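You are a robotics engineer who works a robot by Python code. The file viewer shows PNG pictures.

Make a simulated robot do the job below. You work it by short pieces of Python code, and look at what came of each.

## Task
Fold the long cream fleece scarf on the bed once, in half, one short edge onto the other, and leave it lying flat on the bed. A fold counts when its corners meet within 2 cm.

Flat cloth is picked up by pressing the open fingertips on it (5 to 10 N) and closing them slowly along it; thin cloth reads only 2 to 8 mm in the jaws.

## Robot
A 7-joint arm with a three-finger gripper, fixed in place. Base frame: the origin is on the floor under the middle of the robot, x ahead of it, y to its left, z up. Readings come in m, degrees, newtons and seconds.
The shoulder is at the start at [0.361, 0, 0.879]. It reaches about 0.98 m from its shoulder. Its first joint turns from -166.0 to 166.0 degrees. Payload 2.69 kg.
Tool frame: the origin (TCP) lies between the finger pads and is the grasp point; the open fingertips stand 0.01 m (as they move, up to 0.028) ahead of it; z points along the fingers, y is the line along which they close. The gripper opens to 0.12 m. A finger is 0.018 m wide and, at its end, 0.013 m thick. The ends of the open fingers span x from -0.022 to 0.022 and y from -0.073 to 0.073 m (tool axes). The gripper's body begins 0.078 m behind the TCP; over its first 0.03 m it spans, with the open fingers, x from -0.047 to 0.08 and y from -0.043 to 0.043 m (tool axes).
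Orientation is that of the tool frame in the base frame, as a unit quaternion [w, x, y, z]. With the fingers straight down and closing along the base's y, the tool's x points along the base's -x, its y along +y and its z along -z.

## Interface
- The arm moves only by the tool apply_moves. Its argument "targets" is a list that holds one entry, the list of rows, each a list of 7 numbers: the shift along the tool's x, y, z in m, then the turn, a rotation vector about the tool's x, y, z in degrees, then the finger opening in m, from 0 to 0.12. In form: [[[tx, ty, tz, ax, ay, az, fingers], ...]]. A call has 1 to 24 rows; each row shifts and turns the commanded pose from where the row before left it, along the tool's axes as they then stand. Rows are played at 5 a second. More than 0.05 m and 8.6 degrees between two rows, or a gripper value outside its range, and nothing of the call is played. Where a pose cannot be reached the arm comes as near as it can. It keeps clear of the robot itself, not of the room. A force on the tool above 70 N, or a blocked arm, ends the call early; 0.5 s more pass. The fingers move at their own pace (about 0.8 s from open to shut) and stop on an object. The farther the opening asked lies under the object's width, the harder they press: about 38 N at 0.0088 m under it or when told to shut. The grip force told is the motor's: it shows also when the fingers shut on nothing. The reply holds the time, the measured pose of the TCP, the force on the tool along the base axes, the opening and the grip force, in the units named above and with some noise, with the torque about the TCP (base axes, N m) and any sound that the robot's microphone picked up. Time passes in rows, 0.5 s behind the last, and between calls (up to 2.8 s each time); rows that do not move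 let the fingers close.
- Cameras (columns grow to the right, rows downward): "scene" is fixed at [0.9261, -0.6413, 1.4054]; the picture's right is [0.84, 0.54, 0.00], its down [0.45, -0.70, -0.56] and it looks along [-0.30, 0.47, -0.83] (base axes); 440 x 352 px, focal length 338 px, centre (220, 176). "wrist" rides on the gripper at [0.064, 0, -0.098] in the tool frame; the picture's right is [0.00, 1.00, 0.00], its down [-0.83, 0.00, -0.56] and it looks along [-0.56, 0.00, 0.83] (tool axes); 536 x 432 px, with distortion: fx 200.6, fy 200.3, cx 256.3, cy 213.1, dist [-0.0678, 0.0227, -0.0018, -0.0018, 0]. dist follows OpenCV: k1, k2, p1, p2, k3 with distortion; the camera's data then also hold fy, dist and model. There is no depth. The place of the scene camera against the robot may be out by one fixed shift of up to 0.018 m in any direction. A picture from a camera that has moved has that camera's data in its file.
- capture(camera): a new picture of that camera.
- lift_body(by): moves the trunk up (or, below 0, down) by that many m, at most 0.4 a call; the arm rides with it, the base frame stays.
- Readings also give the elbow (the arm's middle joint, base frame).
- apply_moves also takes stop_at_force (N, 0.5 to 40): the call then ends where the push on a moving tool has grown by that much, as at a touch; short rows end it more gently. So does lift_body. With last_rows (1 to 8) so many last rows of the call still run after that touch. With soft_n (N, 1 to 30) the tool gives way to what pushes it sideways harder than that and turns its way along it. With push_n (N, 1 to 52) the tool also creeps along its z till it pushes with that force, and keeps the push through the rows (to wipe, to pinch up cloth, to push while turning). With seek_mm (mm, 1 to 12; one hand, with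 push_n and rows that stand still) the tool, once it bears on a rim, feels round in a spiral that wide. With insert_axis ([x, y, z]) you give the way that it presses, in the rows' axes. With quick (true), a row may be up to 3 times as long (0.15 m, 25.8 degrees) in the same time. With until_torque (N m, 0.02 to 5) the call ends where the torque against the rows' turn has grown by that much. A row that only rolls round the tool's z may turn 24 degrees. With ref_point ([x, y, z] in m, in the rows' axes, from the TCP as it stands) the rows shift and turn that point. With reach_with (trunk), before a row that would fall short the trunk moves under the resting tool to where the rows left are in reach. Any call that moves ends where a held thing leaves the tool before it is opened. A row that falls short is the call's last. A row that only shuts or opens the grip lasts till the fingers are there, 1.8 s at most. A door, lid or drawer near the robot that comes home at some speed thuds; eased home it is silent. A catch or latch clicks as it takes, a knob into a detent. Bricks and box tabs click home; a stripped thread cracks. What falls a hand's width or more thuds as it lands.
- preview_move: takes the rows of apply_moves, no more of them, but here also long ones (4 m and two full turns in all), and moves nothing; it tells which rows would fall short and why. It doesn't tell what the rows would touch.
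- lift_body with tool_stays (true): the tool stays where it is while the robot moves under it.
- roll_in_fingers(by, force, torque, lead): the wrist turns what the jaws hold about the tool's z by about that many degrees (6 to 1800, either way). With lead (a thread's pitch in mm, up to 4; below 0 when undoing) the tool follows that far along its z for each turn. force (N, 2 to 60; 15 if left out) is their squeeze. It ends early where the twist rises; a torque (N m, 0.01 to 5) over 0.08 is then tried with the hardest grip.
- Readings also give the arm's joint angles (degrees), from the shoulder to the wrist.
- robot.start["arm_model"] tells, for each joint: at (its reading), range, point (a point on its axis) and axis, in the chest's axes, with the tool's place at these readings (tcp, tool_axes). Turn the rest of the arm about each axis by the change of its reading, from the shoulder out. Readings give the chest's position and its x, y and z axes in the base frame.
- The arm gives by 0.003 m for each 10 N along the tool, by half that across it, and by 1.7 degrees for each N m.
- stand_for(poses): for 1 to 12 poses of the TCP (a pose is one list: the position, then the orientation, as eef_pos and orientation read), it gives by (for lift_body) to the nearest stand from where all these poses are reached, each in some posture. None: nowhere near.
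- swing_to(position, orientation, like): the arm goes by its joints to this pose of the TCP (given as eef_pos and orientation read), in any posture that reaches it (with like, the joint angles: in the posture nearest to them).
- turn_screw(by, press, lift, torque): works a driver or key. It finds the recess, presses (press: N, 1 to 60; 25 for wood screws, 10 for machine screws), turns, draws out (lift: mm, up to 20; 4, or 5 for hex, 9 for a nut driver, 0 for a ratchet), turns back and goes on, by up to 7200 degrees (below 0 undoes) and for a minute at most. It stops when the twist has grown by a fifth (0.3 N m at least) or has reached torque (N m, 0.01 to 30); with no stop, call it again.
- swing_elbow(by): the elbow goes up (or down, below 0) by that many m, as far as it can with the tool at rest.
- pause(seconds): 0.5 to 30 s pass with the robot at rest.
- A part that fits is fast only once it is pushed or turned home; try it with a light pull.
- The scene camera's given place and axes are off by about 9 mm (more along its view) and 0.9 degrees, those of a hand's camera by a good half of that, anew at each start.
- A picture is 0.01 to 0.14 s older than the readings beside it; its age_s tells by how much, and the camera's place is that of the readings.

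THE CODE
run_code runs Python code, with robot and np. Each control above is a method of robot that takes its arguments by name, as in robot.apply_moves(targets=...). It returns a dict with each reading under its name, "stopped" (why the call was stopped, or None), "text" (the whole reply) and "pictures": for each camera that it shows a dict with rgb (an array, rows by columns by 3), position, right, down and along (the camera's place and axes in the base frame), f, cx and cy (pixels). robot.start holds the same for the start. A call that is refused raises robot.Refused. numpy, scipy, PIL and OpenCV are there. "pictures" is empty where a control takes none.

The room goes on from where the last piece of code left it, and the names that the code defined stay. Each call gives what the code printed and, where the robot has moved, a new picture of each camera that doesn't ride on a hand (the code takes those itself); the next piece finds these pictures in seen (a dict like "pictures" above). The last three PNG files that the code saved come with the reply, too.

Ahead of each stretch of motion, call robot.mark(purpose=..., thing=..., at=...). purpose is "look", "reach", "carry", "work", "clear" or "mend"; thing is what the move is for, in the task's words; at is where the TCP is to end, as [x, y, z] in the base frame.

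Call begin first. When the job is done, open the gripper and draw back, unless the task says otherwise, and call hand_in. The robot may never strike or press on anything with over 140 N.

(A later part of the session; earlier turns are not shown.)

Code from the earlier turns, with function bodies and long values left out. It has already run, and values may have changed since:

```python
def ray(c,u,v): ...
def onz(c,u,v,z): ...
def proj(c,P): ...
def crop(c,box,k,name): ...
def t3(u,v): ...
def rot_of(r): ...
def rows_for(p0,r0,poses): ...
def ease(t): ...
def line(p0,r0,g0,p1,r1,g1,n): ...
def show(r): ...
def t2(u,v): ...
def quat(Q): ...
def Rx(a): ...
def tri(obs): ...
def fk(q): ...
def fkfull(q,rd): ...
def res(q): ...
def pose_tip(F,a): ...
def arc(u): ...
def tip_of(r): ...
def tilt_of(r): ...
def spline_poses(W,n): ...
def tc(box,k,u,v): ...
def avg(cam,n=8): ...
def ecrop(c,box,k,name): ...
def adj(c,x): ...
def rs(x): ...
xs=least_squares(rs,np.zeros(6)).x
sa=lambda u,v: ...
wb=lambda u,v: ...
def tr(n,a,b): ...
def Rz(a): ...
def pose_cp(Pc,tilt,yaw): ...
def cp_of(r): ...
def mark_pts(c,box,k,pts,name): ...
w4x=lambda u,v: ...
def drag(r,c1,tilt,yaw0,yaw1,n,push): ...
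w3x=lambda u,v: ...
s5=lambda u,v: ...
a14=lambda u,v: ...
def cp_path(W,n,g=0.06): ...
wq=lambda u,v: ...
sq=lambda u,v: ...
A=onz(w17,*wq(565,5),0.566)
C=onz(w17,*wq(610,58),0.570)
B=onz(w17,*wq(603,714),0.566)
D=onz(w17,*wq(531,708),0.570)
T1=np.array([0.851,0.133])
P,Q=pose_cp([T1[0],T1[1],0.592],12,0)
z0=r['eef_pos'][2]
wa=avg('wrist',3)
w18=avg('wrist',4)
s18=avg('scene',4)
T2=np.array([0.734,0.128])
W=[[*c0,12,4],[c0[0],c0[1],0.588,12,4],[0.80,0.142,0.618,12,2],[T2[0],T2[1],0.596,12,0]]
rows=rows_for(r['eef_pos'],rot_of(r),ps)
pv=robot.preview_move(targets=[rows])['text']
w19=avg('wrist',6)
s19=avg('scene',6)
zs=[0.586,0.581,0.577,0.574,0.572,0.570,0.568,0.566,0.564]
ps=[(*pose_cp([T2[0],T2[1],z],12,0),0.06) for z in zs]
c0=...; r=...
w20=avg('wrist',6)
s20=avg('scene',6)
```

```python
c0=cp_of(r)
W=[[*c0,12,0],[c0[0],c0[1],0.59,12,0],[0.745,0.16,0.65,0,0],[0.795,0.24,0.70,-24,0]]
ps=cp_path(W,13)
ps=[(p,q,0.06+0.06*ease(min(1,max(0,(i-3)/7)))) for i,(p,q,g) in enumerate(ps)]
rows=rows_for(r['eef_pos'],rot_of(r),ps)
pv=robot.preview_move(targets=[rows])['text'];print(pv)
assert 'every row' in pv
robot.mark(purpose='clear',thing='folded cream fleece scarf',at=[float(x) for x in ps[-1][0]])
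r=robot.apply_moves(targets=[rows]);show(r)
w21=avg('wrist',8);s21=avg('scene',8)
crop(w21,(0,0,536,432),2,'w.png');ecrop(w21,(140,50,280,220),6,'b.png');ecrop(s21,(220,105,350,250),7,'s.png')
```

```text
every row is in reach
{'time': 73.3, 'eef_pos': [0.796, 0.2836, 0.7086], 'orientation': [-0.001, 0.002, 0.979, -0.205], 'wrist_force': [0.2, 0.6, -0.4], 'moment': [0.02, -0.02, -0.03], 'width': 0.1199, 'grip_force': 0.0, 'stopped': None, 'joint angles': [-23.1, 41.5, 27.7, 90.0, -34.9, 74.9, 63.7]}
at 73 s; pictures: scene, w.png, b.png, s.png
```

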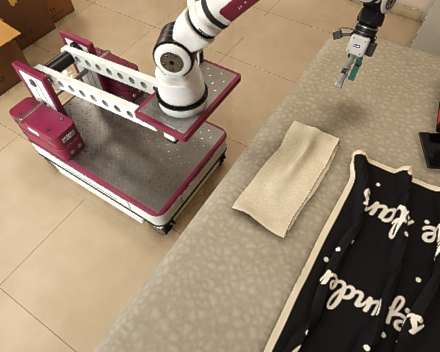

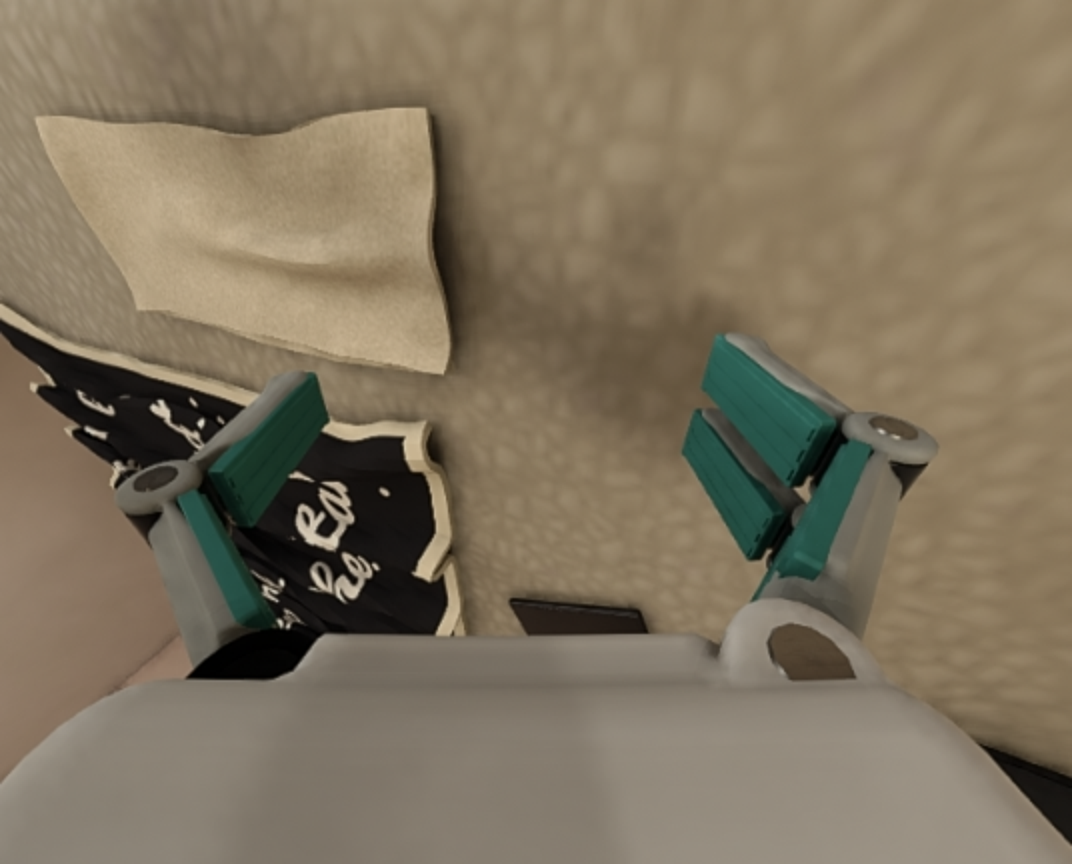

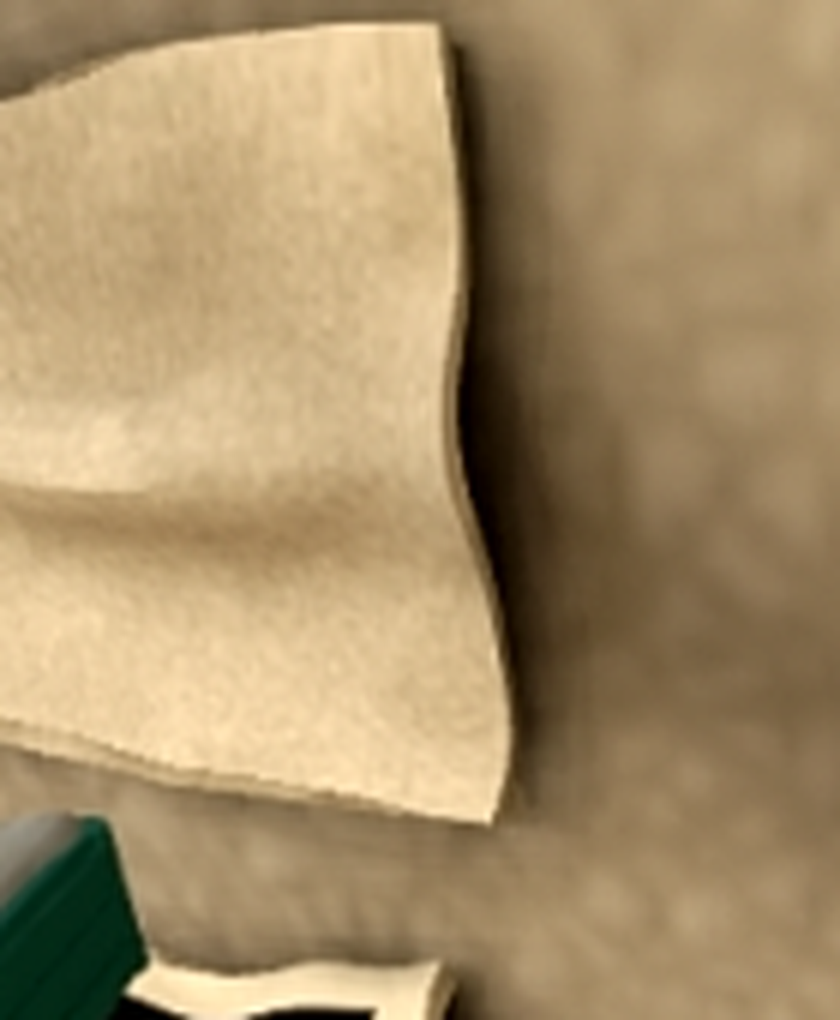

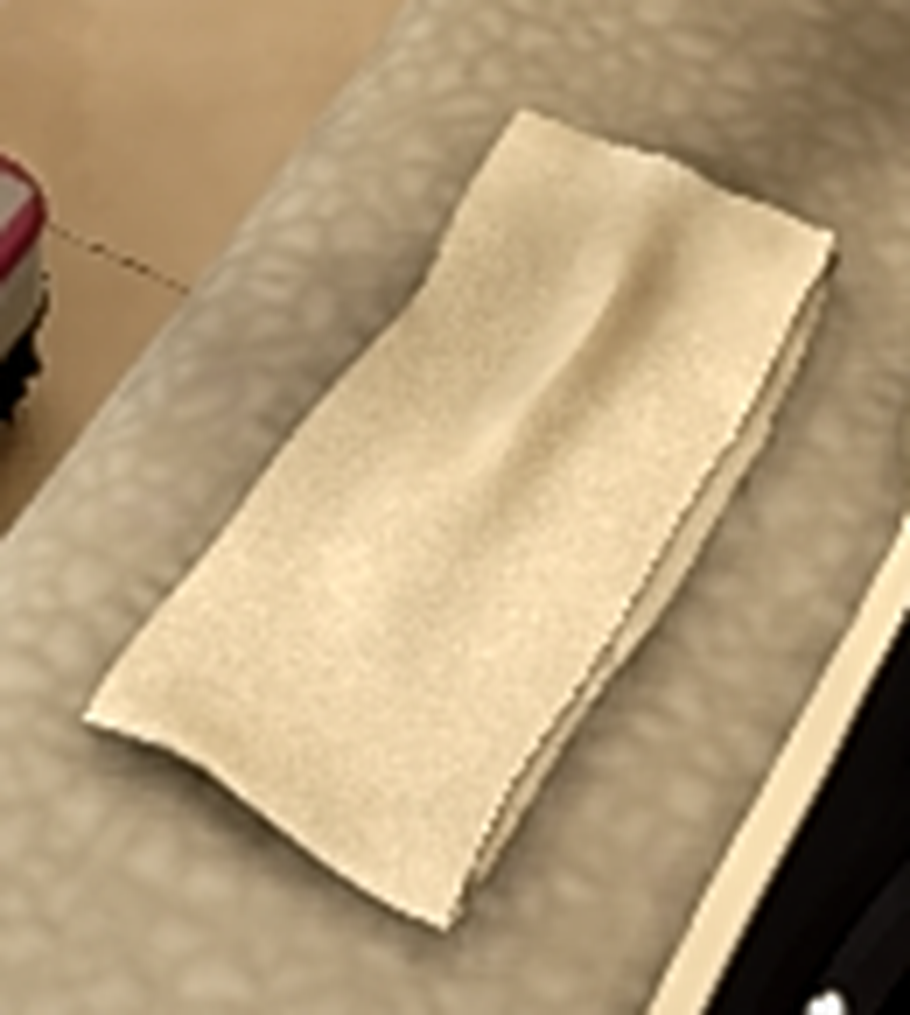

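```python
S=adj(s21,xs);w6q=lambda u,v:tc((140,50),6,u,v)
Cf=tri([(S,sq(521,110)),(w21,w6q(440,24))]);Df=tri([(S,sq(835,235)),(w21,w6q(491,823))])
Af=onz(w20,*tc((60,60),3,599,299),0.566)
print('C',Cf,'A',Af,np.linalg.norm(Cf-Af));print('D',Df,'B',B,np.linalg.norm(Df-B), 'B tri', np.linalg.norm(Df-[0.8688,0.1695,0.5612]))
print('ridge',tri([(S,sq(665,157)),(w21,w6q(445,430))]))
mark_pts(s21,(305,120,350,175),18,{},'a.png')
mark_pts(w21,(195,160,245,205),18,dict(B=B,D=Df),'b.png')
```

```text
C [0.7029 0.1711 0.5685] A [0.7011 0.1648 0.566 ] 0.007018739757855167
D [0.8615 0.1699 0.5753] B [0.867  0.1715 0.566 ] 0.010988118970523273 B tri 0.015934077495748666
ridge [0.7736 0.1704 0.5778]
at 73 s; pictures: a.png, b.png
```

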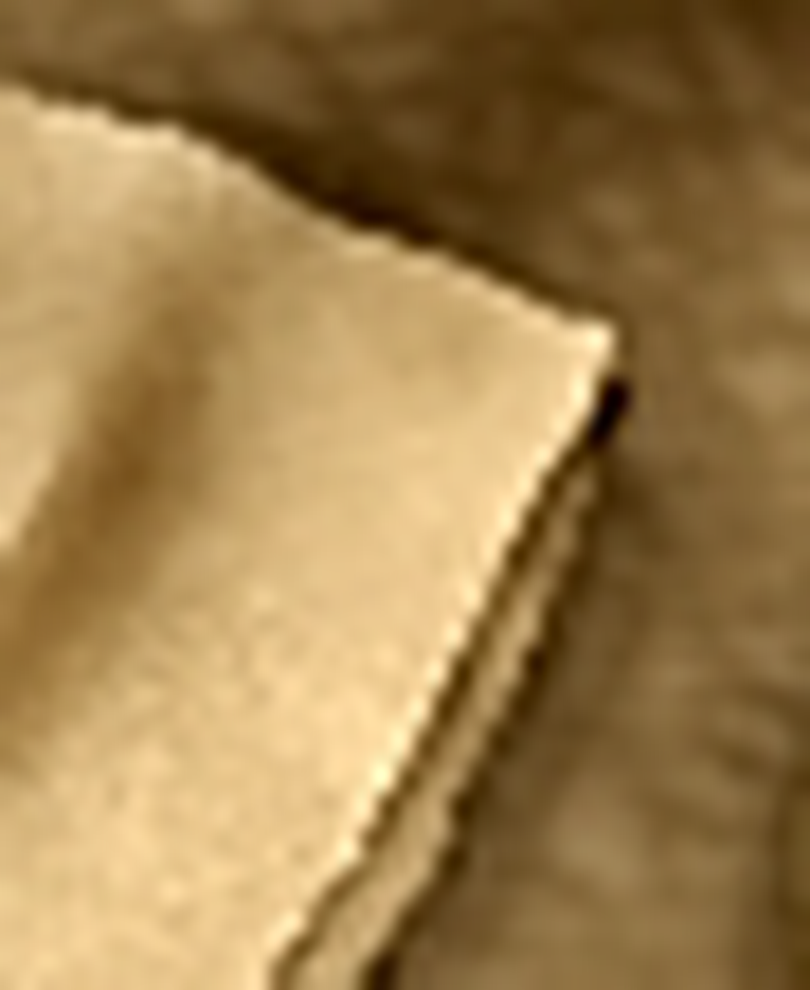

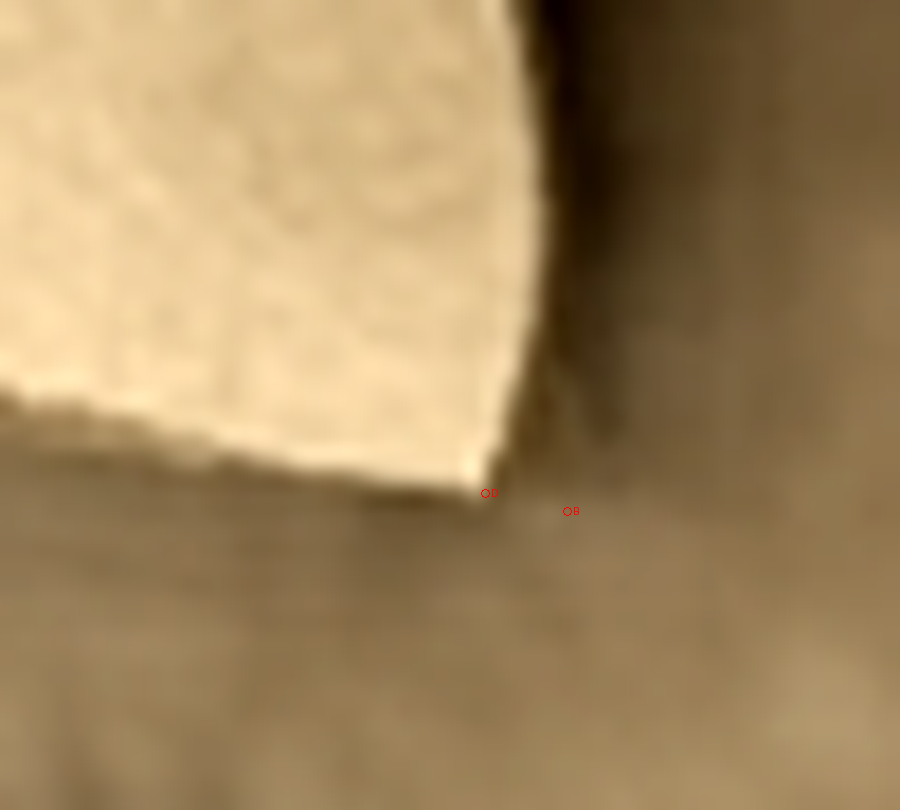

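Request:
hand_in()

```text
Handed in.
```

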